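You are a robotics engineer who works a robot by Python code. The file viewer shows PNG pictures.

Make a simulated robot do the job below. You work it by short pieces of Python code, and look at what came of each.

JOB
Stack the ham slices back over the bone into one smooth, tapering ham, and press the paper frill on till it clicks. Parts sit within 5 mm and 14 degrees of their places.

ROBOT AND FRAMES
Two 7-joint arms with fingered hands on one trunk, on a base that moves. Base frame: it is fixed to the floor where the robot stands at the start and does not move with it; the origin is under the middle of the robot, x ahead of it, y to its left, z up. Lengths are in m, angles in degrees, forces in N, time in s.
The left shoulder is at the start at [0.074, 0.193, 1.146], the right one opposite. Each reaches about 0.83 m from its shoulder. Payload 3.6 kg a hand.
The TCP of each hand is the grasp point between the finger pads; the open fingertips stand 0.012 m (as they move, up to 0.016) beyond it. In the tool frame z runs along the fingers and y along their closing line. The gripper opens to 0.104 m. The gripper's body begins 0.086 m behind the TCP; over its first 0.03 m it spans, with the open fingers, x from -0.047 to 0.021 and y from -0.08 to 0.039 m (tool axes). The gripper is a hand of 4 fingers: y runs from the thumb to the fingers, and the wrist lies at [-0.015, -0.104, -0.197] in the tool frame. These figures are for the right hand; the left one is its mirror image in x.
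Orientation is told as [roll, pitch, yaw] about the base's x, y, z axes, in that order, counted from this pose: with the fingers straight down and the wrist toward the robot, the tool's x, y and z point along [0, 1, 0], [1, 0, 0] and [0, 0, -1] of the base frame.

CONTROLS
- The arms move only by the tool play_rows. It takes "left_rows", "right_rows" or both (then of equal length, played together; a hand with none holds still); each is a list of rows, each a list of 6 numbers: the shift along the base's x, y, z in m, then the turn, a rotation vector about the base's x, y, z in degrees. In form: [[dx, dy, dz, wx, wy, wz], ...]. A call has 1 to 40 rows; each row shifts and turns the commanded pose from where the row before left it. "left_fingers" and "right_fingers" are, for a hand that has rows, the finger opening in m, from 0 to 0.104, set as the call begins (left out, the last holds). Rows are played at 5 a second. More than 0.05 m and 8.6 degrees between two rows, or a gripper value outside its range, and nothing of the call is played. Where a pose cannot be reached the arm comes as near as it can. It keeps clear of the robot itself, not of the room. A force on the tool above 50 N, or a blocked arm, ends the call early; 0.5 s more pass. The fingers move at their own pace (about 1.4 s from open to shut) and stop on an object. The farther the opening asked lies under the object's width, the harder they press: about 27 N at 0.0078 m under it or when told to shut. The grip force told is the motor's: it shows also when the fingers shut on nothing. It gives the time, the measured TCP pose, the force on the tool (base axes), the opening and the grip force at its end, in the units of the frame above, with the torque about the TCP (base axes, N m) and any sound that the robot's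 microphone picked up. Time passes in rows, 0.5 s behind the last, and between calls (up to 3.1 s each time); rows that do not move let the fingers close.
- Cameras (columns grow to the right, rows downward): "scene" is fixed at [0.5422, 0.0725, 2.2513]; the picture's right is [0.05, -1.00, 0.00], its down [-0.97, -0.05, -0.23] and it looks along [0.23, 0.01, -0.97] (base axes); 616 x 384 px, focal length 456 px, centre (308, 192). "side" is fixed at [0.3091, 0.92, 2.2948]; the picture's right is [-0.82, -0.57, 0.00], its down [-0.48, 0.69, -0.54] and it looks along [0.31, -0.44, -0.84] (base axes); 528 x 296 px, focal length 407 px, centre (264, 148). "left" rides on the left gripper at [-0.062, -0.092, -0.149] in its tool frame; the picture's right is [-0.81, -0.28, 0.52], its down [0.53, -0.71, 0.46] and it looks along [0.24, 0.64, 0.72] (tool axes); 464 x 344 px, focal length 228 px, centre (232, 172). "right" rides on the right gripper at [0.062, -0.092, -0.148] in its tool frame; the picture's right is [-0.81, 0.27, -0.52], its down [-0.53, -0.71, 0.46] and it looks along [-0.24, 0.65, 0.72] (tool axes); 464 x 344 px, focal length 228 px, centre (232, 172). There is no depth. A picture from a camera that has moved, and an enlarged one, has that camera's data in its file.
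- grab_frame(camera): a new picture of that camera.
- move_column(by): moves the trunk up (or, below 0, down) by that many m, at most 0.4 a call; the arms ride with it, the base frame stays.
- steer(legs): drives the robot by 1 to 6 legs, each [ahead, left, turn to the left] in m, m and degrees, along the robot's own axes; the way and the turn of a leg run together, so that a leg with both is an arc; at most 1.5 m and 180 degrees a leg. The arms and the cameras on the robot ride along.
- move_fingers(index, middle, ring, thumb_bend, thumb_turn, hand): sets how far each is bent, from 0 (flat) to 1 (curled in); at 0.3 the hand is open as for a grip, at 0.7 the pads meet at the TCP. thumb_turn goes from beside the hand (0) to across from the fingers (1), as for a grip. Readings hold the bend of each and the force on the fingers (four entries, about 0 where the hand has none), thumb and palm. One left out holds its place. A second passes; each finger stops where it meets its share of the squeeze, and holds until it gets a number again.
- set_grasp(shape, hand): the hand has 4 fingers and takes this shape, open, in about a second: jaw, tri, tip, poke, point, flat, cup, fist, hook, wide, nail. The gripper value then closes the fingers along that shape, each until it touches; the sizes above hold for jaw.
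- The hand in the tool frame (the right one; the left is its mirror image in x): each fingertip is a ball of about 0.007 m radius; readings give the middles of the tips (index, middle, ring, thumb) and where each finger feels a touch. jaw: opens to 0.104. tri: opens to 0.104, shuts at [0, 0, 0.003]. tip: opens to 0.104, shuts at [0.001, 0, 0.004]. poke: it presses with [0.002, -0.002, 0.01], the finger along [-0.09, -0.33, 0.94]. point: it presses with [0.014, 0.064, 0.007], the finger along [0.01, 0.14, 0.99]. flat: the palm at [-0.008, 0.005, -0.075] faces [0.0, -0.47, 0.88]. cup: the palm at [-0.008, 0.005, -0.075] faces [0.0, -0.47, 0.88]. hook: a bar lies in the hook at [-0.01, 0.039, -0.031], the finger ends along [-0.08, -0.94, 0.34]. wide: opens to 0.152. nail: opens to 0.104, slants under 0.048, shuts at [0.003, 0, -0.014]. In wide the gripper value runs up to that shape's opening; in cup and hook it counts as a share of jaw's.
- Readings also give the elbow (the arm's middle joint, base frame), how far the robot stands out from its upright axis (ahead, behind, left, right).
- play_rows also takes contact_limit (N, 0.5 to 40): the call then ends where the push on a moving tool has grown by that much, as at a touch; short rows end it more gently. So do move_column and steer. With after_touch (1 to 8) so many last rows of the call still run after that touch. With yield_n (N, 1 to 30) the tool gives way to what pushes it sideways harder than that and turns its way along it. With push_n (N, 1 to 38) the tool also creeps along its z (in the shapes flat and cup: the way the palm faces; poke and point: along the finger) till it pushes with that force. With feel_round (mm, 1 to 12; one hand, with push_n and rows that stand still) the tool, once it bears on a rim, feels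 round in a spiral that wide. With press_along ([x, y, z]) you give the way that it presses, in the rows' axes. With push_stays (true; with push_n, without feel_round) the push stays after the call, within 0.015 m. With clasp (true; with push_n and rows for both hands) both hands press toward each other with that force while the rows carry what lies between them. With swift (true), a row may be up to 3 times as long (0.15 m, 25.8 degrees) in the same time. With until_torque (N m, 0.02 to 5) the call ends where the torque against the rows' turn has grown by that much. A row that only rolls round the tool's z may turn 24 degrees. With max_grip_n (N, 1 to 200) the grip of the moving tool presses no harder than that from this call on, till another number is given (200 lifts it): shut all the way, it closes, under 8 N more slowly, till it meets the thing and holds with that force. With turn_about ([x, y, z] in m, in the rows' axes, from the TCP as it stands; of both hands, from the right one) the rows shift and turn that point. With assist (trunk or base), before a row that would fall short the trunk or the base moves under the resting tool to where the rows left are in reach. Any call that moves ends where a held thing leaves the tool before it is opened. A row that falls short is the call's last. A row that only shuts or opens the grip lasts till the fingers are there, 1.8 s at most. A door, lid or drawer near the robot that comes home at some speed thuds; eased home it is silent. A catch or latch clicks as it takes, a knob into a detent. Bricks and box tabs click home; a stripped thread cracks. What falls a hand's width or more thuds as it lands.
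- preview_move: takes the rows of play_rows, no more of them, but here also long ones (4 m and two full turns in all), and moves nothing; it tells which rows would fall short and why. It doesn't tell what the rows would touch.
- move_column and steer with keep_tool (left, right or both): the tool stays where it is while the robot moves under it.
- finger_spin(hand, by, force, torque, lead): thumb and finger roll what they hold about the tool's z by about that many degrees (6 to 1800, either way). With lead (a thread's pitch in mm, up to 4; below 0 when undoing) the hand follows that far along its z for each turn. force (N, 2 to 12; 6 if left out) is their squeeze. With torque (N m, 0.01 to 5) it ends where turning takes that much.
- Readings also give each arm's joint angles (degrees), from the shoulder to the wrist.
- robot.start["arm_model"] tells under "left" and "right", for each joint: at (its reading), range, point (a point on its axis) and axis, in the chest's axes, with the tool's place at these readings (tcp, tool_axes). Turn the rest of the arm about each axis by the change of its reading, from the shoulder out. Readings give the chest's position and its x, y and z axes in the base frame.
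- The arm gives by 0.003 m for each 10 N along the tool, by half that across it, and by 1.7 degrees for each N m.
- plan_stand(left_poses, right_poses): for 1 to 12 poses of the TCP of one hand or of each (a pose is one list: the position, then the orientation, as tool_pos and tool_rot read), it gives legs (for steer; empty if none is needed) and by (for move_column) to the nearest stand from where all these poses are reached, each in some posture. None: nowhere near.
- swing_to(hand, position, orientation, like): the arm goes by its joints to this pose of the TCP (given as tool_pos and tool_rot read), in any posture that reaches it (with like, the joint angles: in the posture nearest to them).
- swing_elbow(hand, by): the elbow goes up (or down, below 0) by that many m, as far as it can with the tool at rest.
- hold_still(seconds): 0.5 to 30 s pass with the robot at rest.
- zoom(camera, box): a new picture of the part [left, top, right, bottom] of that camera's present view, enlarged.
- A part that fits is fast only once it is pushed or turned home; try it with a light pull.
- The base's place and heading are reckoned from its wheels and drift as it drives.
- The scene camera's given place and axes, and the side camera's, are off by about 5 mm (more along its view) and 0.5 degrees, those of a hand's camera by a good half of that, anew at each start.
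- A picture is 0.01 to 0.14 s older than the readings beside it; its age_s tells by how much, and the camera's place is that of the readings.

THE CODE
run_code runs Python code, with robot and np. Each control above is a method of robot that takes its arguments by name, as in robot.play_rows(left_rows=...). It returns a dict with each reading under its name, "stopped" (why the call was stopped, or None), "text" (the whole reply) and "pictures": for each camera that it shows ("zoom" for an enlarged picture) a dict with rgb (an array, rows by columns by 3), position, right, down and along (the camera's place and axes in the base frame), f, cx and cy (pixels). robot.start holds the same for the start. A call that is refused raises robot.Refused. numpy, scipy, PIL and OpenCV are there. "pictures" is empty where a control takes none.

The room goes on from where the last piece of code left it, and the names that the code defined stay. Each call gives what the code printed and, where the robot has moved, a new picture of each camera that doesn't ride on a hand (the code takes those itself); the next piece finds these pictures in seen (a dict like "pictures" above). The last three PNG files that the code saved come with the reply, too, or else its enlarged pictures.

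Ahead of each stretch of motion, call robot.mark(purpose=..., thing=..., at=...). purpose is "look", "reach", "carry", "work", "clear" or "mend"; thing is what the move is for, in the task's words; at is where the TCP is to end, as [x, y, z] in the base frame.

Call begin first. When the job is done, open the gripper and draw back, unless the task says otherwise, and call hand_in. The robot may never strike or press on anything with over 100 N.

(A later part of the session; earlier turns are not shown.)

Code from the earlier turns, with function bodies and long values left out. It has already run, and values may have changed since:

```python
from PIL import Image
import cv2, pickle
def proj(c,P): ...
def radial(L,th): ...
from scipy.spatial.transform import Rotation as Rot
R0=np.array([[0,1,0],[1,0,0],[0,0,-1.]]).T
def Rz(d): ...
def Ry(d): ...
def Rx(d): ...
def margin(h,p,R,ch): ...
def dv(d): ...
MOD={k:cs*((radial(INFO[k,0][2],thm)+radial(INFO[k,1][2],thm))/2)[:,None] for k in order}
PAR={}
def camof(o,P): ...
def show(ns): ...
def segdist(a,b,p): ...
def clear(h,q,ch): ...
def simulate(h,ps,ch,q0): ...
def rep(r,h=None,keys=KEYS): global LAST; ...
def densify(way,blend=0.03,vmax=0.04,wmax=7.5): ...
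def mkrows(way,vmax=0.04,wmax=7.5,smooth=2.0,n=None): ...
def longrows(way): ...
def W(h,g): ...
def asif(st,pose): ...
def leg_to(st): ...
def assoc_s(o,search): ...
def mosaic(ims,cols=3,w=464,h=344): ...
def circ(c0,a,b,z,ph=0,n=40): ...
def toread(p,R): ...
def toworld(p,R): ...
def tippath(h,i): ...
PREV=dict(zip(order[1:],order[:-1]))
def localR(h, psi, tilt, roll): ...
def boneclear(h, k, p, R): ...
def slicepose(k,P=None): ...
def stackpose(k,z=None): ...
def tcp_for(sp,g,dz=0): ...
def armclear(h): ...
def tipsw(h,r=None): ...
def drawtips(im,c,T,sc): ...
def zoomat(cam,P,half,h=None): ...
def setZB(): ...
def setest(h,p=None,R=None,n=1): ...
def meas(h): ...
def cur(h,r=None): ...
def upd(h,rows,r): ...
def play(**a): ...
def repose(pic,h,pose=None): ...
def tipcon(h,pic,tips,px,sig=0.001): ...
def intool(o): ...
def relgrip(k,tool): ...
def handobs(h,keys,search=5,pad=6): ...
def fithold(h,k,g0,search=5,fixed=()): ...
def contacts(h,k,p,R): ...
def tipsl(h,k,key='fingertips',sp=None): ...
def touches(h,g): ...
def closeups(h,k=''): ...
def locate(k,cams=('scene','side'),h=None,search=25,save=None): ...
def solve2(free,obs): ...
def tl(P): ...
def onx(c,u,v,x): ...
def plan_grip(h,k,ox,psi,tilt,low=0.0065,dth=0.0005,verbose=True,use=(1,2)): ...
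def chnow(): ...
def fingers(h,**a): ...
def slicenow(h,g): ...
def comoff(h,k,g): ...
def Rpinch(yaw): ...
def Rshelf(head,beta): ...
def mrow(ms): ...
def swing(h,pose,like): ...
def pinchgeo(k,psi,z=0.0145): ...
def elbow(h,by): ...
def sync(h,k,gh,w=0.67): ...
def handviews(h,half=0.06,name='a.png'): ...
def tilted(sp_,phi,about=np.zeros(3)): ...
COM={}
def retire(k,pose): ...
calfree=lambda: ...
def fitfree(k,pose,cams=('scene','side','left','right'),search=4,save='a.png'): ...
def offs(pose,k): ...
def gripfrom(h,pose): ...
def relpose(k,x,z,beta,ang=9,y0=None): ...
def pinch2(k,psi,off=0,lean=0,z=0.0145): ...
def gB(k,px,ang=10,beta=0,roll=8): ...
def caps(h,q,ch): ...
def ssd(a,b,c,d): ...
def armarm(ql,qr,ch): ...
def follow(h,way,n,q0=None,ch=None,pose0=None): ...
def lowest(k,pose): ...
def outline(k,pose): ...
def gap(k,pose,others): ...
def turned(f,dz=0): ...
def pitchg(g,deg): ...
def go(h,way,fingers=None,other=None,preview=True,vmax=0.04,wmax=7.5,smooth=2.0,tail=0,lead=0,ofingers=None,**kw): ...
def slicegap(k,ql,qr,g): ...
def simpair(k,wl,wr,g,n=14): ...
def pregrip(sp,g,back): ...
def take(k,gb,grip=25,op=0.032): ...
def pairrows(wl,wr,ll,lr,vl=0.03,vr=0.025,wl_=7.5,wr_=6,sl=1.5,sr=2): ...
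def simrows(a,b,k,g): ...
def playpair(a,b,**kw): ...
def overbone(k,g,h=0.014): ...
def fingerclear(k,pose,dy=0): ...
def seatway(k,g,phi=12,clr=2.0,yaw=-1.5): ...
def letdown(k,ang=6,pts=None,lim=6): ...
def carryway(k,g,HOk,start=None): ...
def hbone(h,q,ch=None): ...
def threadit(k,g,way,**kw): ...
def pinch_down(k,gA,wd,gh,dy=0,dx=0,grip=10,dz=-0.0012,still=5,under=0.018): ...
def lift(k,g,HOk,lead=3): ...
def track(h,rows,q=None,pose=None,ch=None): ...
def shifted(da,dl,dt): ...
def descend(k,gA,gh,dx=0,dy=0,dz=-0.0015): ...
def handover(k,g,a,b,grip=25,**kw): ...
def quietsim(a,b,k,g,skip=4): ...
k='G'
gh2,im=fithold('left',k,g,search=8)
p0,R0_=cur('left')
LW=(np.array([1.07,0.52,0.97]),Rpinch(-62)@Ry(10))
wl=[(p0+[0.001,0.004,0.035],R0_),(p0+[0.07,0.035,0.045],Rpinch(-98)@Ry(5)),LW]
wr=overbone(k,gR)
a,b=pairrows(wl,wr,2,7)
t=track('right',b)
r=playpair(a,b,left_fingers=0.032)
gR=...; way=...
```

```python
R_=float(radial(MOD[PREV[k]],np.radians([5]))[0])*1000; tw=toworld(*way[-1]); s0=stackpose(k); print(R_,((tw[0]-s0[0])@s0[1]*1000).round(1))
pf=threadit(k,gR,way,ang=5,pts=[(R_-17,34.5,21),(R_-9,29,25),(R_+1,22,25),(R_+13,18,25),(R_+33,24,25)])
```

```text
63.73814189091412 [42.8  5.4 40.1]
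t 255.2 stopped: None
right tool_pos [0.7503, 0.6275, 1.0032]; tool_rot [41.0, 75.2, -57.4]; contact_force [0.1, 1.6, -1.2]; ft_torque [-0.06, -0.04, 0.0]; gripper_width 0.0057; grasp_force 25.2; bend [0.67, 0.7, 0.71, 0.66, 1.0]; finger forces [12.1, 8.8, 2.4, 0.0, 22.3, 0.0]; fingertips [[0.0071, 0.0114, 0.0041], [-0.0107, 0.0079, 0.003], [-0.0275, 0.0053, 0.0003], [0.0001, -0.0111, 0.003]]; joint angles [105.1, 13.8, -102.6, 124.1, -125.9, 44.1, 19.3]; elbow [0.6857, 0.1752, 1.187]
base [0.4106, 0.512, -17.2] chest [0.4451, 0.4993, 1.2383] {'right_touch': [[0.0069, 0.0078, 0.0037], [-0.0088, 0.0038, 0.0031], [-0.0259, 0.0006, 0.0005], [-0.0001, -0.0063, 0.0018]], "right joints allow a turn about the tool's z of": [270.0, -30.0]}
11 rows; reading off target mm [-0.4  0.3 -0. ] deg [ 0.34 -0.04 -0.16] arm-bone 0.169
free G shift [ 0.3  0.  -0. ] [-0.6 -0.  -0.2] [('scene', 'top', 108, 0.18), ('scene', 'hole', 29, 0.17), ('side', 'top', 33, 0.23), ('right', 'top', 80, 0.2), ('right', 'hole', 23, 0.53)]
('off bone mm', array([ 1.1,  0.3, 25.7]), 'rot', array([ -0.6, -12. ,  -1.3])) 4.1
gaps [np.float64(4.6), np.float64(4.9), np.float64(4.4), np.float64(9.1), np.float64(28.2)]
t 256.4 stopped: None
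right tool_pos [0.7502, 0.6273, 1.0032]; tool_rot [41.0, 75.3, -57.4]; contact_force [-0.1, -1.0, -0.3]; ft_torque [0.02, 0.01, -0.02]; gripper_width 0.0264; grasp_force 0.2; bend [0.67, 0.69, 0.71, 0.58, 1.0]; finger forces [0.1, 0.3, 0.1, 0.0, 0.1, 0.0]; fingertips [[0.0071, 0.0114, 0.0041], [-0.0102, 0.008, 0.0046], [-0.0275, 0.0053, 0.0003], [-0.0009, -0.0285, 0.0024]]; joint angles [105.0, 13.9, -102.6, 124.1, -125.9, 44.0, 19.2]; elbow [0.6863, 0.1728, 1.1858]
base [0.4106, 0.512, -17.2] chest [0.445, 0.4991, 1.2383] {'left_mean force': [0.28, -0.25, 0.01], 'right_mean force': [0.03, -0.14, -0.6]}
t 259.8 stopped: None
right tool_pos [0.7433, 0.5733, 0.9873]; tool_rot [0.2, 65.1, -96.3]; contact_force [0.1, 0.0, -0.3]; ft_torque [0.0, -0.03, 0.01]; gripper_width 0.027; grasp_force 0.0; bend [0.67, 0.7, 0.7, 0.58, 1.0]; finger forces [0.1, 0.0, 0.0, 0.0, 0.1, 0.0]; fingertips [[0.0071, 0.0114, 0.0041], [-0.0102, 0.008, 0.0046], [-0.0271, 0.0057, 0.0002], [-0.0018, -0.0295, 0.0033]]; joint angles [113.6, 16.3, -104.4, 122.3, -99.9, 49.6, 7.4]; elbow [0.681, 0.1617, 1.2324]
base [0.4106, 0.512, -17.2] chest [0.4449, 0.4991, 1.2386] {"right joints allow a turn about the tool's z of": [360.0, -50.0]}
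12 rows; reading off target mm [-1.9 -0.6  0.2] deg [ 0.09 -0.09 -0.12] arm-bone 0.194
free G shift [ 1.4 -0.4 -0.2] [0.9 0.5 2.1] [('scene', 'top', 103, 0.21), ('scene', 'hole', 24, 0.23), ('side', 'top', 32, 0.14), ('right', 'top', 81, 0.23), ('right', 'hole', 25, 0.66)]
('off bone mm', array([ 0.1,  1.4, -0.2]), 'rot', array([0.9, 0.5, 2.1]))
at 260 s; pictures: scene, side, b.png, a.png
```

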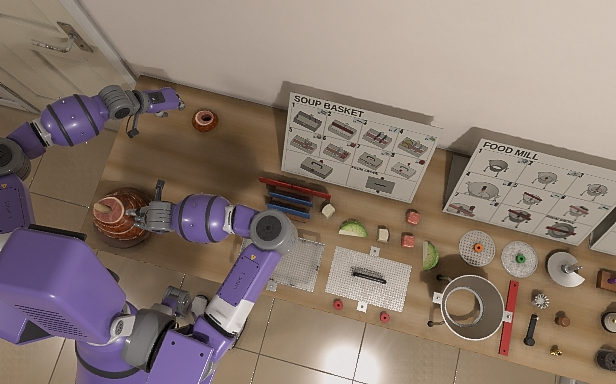

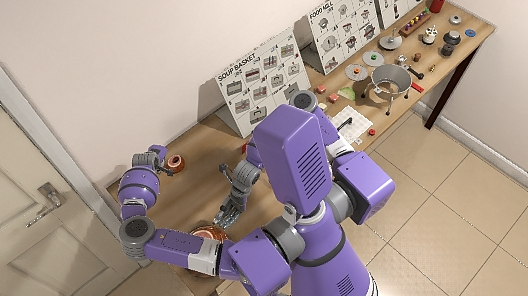

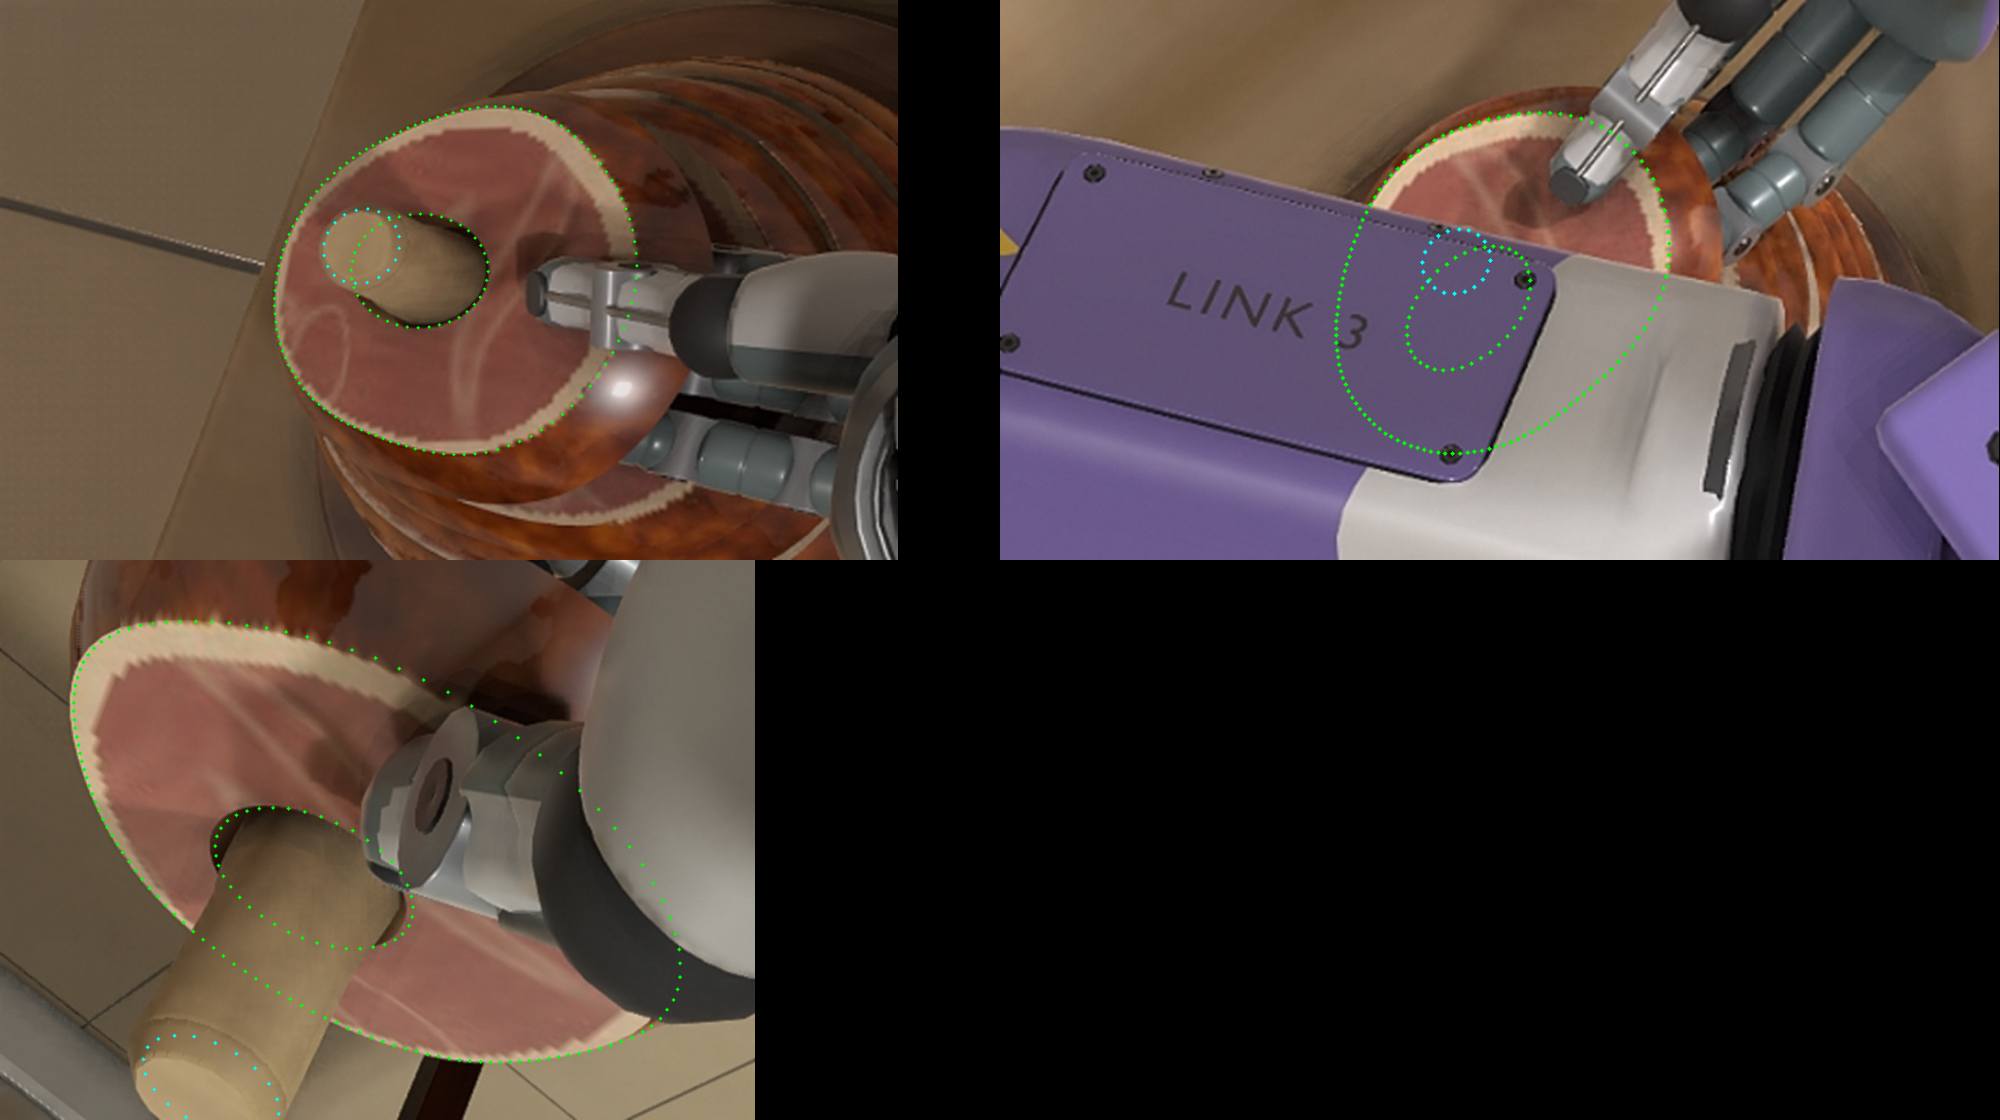

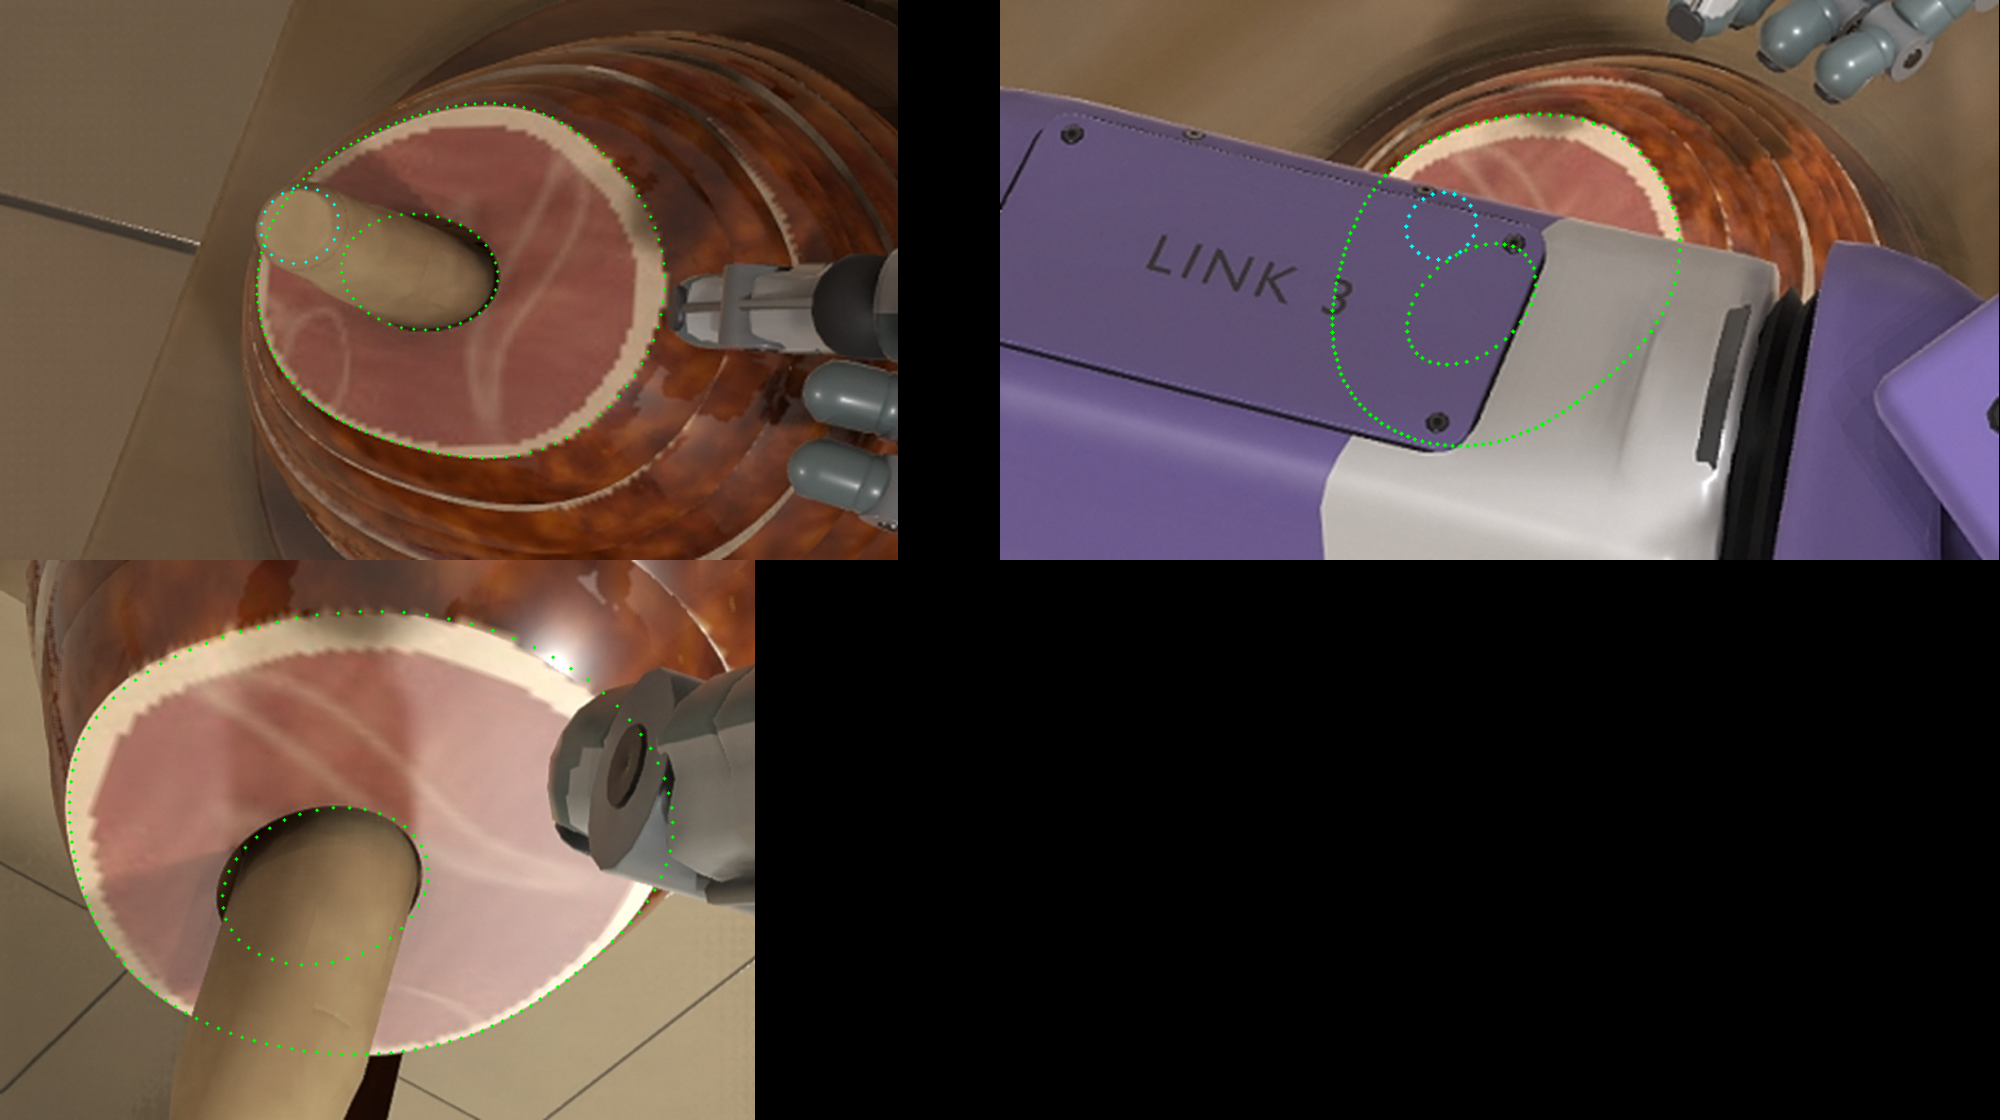

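```python
k='B'
gh,im=fithold('left',k,relgrip(k,toworld(*cur('left'))),search=3)
sB=slicenow('left',gh); print(sB[0],np.degrees(Rot.from_matrix(sB[1]).as_rotvec()))
oB=zoomat('left',slicepose('B')[0]+[0,0.008,0.013],0.05); c=camof(oB,PAR); rgb=c['rgb'].astype(float); S=3
big=cv2.resize(c['rgb'],None,fx=S,fy=S,interpolation=cv2.INTER_CUBIC); f_=cv2.GaussianBlur(big.astype(np.float32),(0,0),2)
m=((f_[...,0]/(f_[...,1]+1)>1.42)|(f_.sum(2)>560)).astype(np.uint8); m[:,:380]=0
m=cv2.morphologyEx(m,cv2.MORPH_CLOSE,np.ones((15,15))); cs,_=cv2.findContours(m,cv2.RETR_EXTERNAL,cv2.CHAIN_APPROX_NONE); cc=max(cs,key=cv2.contourArea)
im=big.copy(); cv2.drawContours(im,[cc],-1,(0,0,255),1)
th=np.linspace(0,2*np.pi,180); rb=radial(MOD['G'],th)
def ring(s,h): return (proj(c,np.c_[s*rb*np.cos(th),s*rb*np.sin(th),np.full(len(th),h)]@sB[1].T+sB[0])+0.0)*S
for h in(0,3,6,8,10,12,14,17,20,23,26):
    out=[]
    for sel in(np.cos(th)<0,np.cos(th)>=0):
        ss=[s for s in np.arange(0.6,1.1,0.005) if min(cv2.pointPolygonTest(cc,(float(q[0]),float(q[1])),True) for q in ring(s,h/1000)[sel])>-1.5]; out.append(round(max(ss),3) if ss else None)
    print(h,out,'straight cone',round(1-0.345*h/26,3))
for s,h,col in[(1,0,(0,255,0)),(0.97,0.010,(0,255,255)),(0.655,0.026,(0,255,0))]:
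    for q in ring(s,h): cv2.circle(im,(int(q[0]),int(q[1])),2,col,-1)
Image.fromarray(im).save('a.png')
Image.fromarray(np.hstack([cv2.resize(zoomat(cn,slicepose('B')[0]+[0,0.008,0.013],0.055)['pic']['rgb'],(924,560),interpolation=cv2.INTER_CUBIC) for cn in('scene','side')])).save('b.png')
```

```text
held B shift mm [-0.3 -0.1  0.6] turn deg [0.3 0.1 0.4] [('top', 120, 0.27), ('hole', 40, 0.77)]
[1.08622151 0.43062208 0.85981712] [ 0.14078981  0.3590309  93.63289575]
0 [None, None] straight cone 1.0
3 [None, None] straight cone 0.96
6 [None, None] straight cone 0.92
8 [None, None] straight cone 0.894
10 [None, None] straight cone 0.867
12 [None, None] straight cone 0.841
14 [None, None] straight cone 0.814
17 [None, None] straight cone 0.774
20 [None, None] straight cone 0.735
23 [None, None] straight cone 0.695
26 [None, None] straight cone 0.655
at 260 s; pictures: a.png, b.png
```

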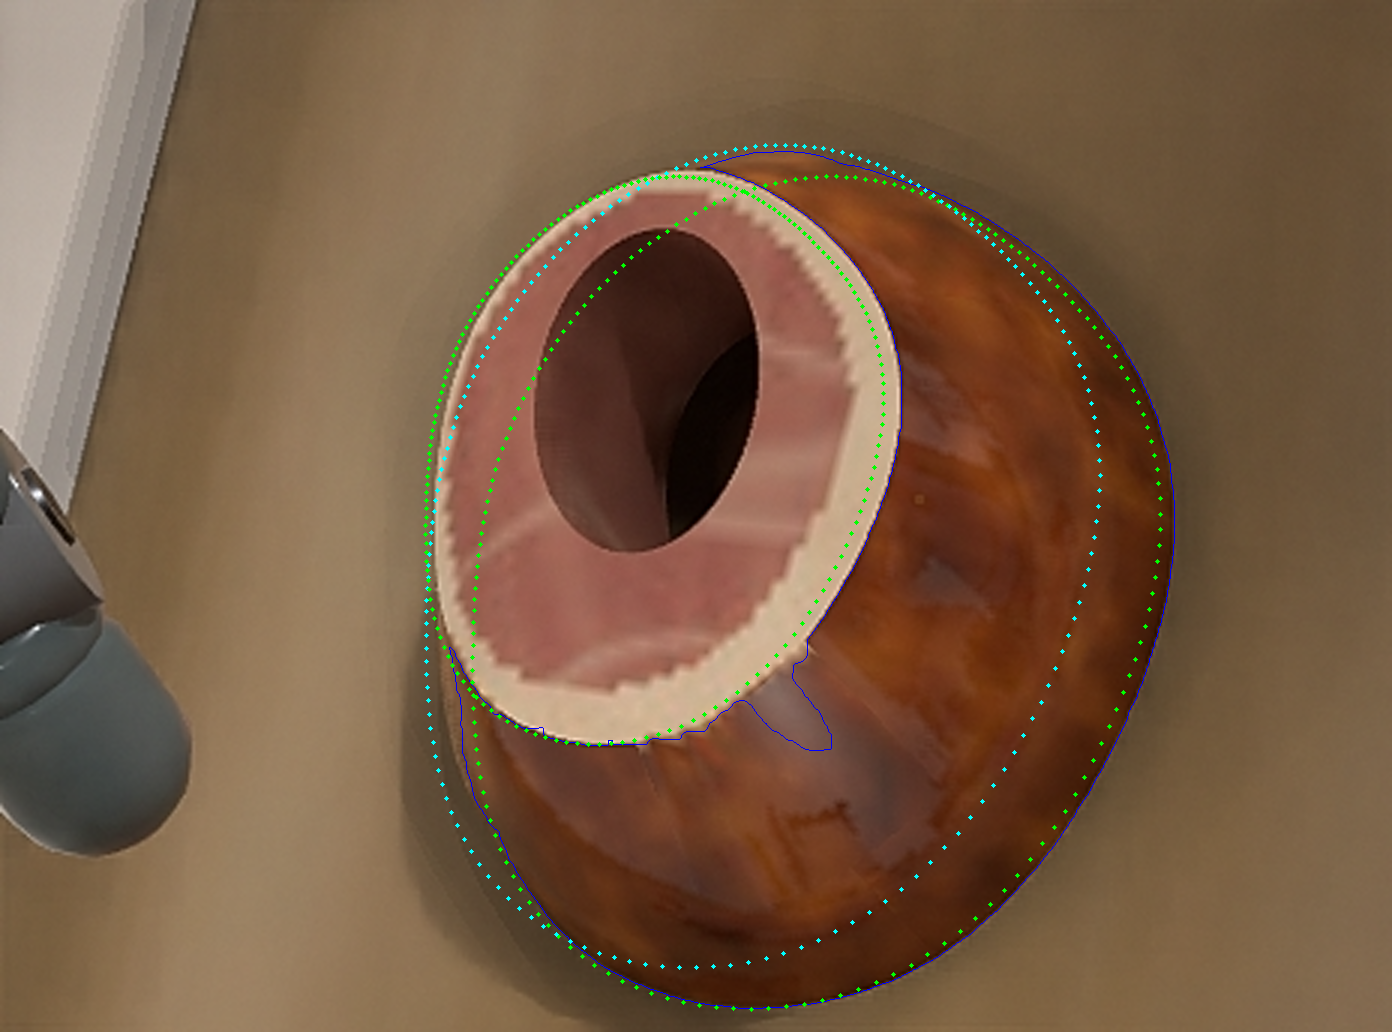

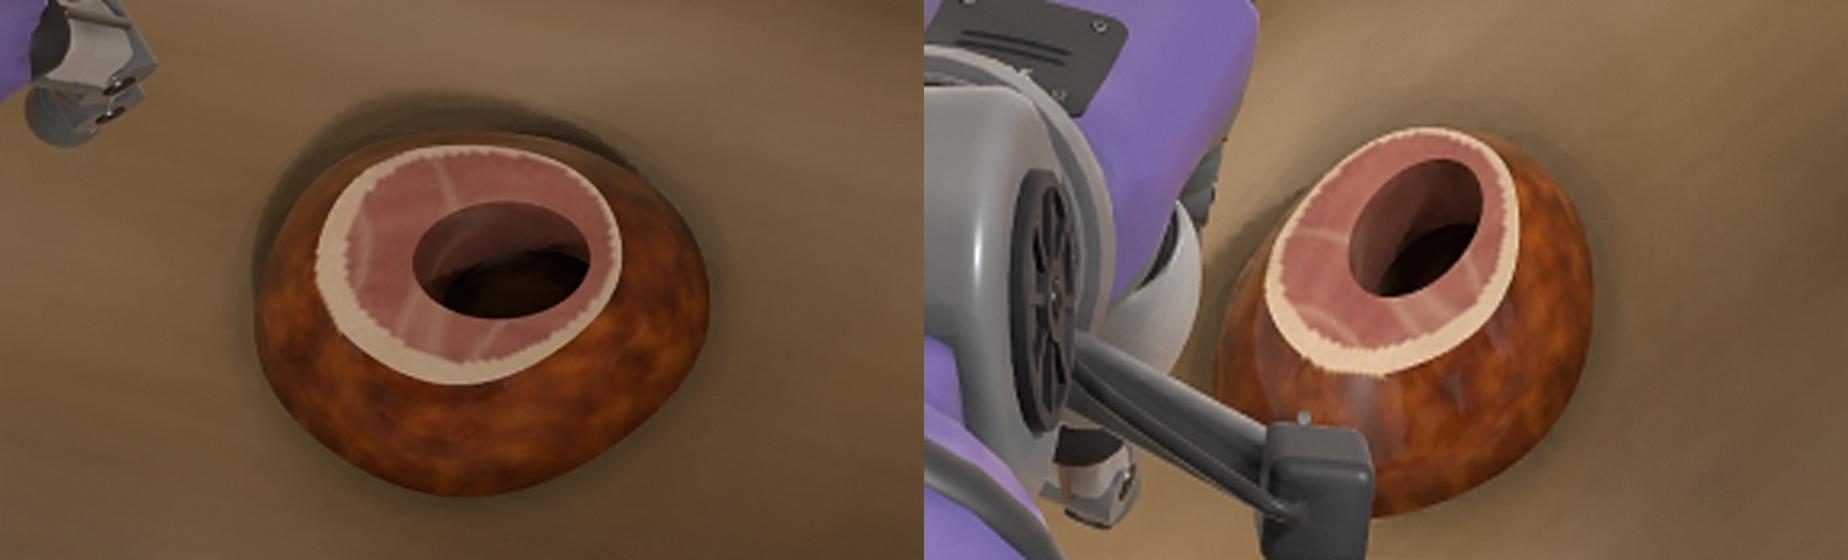

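```python
pts=np.array([(720,163),(750,155),(780,152),(805,154),(438,660),(443,700),(452,745),(465,790)],float)
res=[]
for h in np.arange(6,18,1.0):
    e=lambda s:np.array([cv2.pointPolygonTest(ring(s,h/1000).astype(np.float32).reshape(-1,1,2),(float(p[0]),float(p[1])),True) for p in pts])
    s=min(np.arange(0.82,1.02,0.002),key=lambda s:(e(s)**2).sum()); print(h,round(s,3),e(s).round(1))
ch=chnow()
def outer(k,psi,lean=0,z=0.0135,x0=0.0085,y0=0.001,pitch=0):
    R=Rz(psi)@R0@Ry(lean)@Rx(pitch); return np.r_[x0,y0,z-0.004]-R[:,2]*0.004,R
for h in('left','right'):
    for psi in(-90,90):
        print(h,psi,[(ln,round(margin(h,*tcp_for(slicepose('B'),outer('B',psi,ln)),ch)),round(margin(h,*tcp_for(stackpose('B'),outer('B',psi,ln)),ch)),round(margin(h,*tcp_for(stackpose('B',1.045),outer('B',psi,ln)),ch))) for ln in(-30,-15,0,15,30)])
```

```text
6.0 0.994 [-5.3 -5.2 -3.6 -0.4 -3.7  0.2  5.2  9.6]
7.0 0.978 [-4.4 -4.8 -3.8 -1.3 -2.7  0.9  5.3  8.7]
8.0 0.962 [-3.6 -4.6 -4.3 -2.3 -1.8  1.5  5.3  7.7]
9.0 0.946 [-2.8 -4.4 -4.8 -3.5 -0.9  2.   5.1  6.4]
10.0 0.932 [-1.7 -3.9 -4.9 -4.3  0.5  3.1  5.5  5.6]
11.0 0.916 [-1.1 -4.  -5.8 -5.8  1.4  3.5  4.9  3.8]
12.0 0.902 [-0.1 -3.6 -6.2 -6.9  2.7  4.4  5.   2.5]
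13.0 0.888 [ 0.9 -3.4 -6.8 -8.3  4.1  5.2  4.8  1. ]
14.0 0.876 [ 2.3 -2.7 -6.9 -9.1  5.9  6.5  5.2 -0. ]
15.0 0.862 [  3.   -2.8  -7.8 -10.8   7.2   7.1   4.7  -2.3]
16.0 0.85 [  4.2  -2.4  -8.4 -12.1   8.9   8.2   4.5  -3.9]
17.0 0.84 [  5.9  -1.6  -8.4 -12.9  11.2   9.8   5.   -5. ]
left -90 [(-30, 57, 17, 15), (-15, 54, 21, 17), (0, 46, 21, 21), (15, 34, 23, 22), (30, -1, 27, 25)]
left 90 [(-30, -1, -1, -1), (-15, -1, -1, -1), (0, -1, -1, -1), (15, -1, -1, -1), (30, -1, -1, -1)]
right -90 [(-30, -1, -1, -1), (-15, -1, -1, -1), (0, -1, -1, -1), (15, -1, -1, -1), (30, -1, -1, -1)]
right 90 [(-30, -1, -1, -1), (-15, -1, -1, -1), (0, -1, -1, -1), (15, -1, -1, -1), (30, -1, -1, -1)]
at 260 s; pictures: none, as the robot has not moved
```

```python
th=np.radians(np.arange(0,360,0.5)); rb=radial(MOD['G'],th)*0.945; Pb=np.c_[rb*np.cos(th),rb*np.sin(th)]
for psi in range(-115,-64,5):
    u=dv(psi); i=np.argmax(Pb@u); j=np.argmin(Pb@u); n=dv(psi+90)
    print(psi,'width',round((Pb[i]-Pb[j])@u*1000,1),'finger',(Pb[i]*1000).round(1),'thumb',(Pb[j]*1000).round(1),'lateral off com',round((Pb[i]-COM['B'])@n*1000,1),round((Pb[j]-COM['B'])@n*1000,1))
```

```text
-115 width 73.7 finger [-13.1 -30. ] thumb [25.5 33.3] lateral off com -8.0 0.2
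-110 width 73.0 finger [ -9.9 -31.3] thumb [21.8 34.8] lateral off com -7.7 -0.6
-105 width 72.4 finger [ -6.6 -32.4] thumb [18.3 35.9] lateral off com -7.4 -1.1
-100 width 71.9 finger [ -2.6 -33.2] thumb [15.2 36.6] lateral off com -6.5 -1.1
-95 width 71.5 finger [  4.2 -34.1] thumb [12.  37.1] lateral off com -2.7 -1.0
-90 width 71.6 finger [ 12.5 -34.4] thumb [ 9.6 37.2] lateral off com 2.7 -0.2
-85 width 72.0 finger [ 18.6 -34.2] thumb [ 6.9 37.1] lateral off com 5.7 0.2
-80 width 72.5 finger [ 22.7 -33.7] thumb [ 3.9 36.7] lateral off com 6.8 0.4
-75 width 73.1 finger [ 26.2 -32.9] thumb [ 1.3 36.1] lateral off com 7.2 1.0
-70 width 73.6 finger [ 28.9 -32.1] thumb [-1.5 35.2] lateral off com 6.8 1.3
-65 width 74.2 finger [ 31.5 -31. ] thumb [-5.  33.8] lateral off com 6.5 0.7
at 260 s; pictures: none, as the robot has not moved
```

```python
import inspect
import dis
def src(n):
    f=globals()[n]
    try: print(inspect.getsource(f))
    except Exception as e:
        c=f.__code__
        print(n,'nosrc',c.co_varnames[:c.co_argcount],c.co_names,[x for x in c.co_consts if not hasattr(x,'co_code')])
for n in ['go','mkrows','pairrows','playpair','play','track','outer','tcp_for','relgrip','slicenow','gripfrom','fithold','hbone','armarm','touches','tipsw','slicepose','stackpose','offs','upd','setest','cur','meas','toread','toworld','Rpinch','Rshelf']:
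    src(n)
```

```text
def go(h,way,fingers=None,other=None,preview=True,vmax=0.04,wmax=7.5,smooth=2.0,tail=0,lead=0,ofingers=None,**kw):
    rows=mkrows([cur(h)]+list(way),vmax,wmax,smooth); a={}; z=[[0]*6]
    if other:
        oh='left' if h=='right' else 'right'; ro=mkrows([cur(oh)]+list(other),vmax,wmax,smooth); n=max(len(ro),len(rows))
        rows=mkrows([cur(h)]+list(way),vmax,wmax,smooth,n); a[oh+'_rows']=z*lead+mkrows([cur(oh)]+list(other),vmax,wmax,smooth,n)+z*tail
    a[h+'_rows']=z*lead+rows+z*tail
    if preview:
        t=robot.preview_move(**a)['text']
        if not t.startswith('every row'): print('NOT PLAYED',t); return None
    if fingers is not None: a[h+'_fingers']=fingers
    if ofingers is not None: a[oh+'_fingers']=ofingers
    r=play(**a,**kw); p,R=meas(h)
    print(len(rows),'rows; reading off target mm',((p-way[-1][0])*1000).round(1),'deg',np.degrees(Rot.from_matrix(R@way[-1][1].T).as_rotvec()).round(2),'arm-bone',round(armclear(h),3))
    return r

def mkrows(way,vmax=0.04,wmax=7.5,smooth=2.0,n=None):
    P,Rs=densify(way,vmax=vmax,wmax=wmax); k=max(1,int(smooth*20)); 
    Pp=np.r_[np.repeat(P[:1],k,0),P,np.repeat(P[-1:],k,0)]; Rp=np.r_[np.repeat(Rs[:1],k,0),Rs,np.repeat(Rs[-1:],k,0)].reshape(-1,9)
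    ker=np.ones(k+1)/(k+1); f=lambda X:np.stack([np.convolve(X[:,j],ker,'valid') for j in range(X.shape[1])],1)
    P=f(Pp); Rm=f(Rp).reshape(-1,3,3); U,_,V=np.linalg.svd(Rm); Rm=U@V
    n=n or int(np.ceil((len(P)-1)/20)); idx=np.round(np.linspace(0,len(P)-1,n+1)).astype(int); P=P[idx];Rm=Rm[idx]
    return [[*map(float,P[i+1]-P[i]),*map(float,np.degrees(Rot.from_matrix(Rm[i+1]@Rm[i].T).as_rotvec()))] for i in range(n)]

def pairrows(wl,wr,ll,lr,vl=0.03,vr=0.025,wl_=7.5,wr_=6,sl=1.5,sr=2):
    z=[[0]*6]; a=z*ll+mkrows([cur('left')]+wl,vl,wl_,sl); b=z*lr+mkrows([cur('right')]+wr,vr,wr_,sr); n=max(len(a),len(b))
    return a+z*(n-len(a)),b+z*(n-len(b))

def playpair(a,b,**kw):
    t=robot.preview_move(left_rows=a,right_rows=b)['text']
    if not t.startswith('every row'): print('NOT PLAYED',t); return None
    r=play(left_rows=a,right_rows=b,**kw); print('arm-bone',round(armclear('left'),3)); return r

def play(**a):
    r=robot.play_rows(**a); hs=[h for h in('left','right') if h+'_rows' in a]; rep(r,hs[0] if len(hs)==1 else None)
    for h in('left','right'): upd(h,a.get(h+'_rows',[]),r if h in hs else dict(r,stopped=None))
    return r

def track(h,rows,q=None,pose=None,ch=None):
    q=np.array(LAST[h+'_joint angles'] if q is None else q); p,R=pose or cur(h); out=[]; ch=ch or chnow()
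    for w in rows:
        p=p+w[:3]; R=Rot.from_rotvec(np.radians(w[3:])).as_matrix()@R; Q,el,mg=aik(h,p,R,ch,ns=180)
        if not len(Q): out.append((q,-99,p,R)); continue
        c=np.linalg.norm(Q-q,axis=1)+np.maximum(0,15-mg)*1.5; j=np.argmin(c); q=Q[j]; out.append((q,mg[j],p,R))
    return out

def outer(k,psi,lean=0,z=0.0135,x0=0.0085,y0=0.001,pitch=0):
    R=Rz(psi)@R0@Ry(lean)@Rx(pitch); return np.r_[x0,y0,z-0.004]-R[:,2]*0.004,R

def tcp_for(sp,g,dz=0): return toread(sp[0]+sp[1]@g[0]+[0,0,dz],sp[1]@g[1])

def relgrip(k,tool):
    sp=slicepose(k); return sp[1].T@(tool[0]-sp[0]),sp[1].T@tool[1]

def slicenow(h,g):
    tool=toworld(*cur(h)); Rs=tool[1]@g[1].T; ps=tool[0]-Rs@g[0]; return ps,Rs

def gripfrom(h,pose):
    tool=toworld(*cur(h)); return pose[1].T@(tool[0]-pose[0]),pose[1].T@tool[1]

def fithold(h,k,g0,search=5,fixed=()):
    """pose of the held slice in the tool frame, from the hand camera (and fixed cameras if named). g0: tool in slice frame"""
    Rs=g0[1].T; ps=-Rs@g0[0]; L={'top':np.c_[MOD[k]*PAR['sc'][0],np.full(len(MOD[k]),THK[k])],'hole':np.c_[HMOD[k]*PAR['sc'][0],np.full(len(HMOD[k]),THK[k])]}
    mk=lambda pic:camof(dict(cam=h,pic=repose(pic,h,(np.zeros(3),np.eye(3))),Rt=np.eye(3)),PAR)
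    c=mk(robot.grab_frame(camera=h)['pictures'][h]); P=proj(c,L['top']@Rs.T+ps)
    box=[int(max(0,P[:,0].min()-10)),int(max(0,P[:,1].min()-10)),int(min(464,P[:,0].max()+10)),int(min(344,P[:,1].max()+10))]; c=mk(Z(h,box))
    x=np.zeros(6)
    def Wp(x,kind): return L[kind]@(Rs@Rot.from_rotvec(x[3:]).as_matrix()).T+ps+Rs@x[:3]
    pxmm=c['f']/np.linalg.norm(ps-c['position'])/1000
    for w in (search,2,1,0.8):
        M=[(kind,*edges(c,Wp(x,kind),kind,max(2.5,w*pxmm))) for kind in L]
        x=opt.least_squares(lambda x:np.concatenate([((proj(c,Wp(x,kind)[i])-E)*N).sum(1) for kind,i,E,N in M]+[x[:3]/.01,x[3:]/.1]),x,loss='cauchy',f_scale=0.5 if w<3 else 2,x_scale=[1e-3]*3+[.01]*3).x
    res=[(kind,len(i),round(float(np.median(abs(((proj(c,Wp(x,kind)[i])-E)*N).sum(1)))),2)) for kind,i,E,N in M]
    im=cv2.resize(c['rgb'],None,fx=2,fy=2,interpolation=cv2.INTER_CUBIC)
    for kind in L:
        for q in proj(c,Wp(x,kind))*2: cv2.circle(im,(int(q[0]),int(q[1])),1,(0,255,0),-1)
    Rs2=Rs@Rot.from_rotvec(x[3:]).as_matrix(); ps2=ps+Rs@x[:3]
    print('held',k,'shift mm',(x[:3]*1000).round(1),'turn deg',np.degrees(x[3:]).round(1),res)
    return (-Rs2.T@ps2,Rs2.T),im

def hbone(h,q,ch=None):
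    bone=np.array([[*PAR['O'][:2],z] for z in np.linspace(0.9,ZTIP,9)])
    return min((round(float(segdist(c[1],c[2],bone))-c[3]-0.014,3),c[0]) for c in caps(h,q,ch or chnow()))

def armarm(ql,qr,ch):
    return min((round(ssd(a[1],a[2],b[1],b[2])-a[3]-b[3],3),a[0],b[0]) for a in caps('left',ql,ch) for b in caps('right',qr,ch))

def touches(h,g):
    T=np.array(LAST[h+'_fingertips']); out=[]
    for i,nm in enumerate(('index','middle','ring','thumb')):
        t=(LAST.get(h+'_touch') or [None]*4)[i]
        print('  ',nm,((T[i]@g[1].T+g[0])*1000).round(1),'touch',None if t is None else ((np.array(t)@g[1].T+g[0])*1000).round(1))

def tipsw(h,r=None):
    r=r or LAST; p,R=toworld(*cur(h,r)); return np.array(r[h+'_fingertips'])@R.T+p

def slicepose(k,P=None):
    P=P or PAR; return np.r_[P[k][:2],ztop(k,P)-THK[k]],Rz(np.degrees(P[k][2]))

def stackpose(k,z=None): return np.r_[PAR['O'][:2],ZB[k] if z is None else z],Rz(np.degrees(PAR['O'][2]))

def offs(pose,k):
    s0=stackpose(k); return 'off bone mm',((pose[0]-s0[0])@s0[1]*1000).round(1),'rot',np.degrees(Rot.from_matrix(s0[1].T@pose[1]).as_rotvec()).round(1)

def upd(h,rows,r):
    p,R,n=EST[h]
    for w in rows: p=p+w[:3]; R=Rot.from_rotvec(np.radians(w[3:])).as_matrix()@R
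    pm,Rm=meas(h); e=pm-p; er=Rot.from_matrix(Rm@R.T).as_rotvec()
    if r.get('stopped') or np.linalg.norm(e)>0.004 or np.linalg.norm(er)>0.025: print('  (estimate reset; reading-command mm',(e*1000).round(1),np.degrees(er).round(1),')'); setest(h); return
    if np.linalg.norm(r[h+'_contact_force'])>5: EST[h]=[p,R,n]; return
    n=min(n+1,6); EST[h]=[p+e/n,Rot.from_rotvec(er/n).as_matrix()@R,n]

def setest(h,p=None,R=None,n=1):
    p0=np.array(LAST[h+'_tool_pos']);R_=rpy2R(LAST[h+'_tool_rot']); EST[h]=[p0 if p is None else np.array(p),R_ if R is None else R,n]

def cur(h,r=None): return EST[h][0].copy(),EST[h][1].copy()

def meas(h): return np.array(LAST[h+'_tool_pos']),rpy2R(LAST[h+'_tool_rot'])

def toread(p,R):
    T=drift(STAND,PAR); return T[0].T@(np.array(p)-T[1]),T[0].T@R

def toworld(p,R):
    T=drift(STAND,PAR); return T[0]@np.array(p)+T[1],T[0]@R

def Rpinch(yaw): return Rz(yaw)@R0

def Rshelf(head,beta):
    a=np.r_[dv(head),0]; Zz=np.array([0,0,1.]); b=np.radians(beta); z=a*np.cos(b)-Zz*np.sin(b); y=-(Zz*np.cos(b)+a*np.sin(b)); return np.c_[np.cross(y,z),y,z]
at 260 s; pictures: none, as the robot has not moved
```

```python
from PIL import Image
a=robot.grab_frame(camera='scene')['pictures']['scene']['rgb']
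Image.fromarray(np.array(a,dtype=np.uint8)).resize((1232,768),Image.LANCZOS).save('a.png')
a=robot.grab_frame(camera='side')['pictures']['side']['rgb']
Image.fromarray(np.array(a,dtype=np.uint8)).resize((1056,592),Image.LANCZOS).save('b.png')
a=robot.grab_frame(camera='left')['pictures']['left']['rgb']
b=robot.grab_frame(camera='right')['pictures']['right']['rgb']
Image.fromarray(np.hstack([np.array(a,dtype=np.uint8),np.array(b,dtype=np.uint8)])).resize((1392,516),Image.LANCZOS).save('c.png')
```

```text
at 260 s; pictures: a.png, b.png, c.png
```

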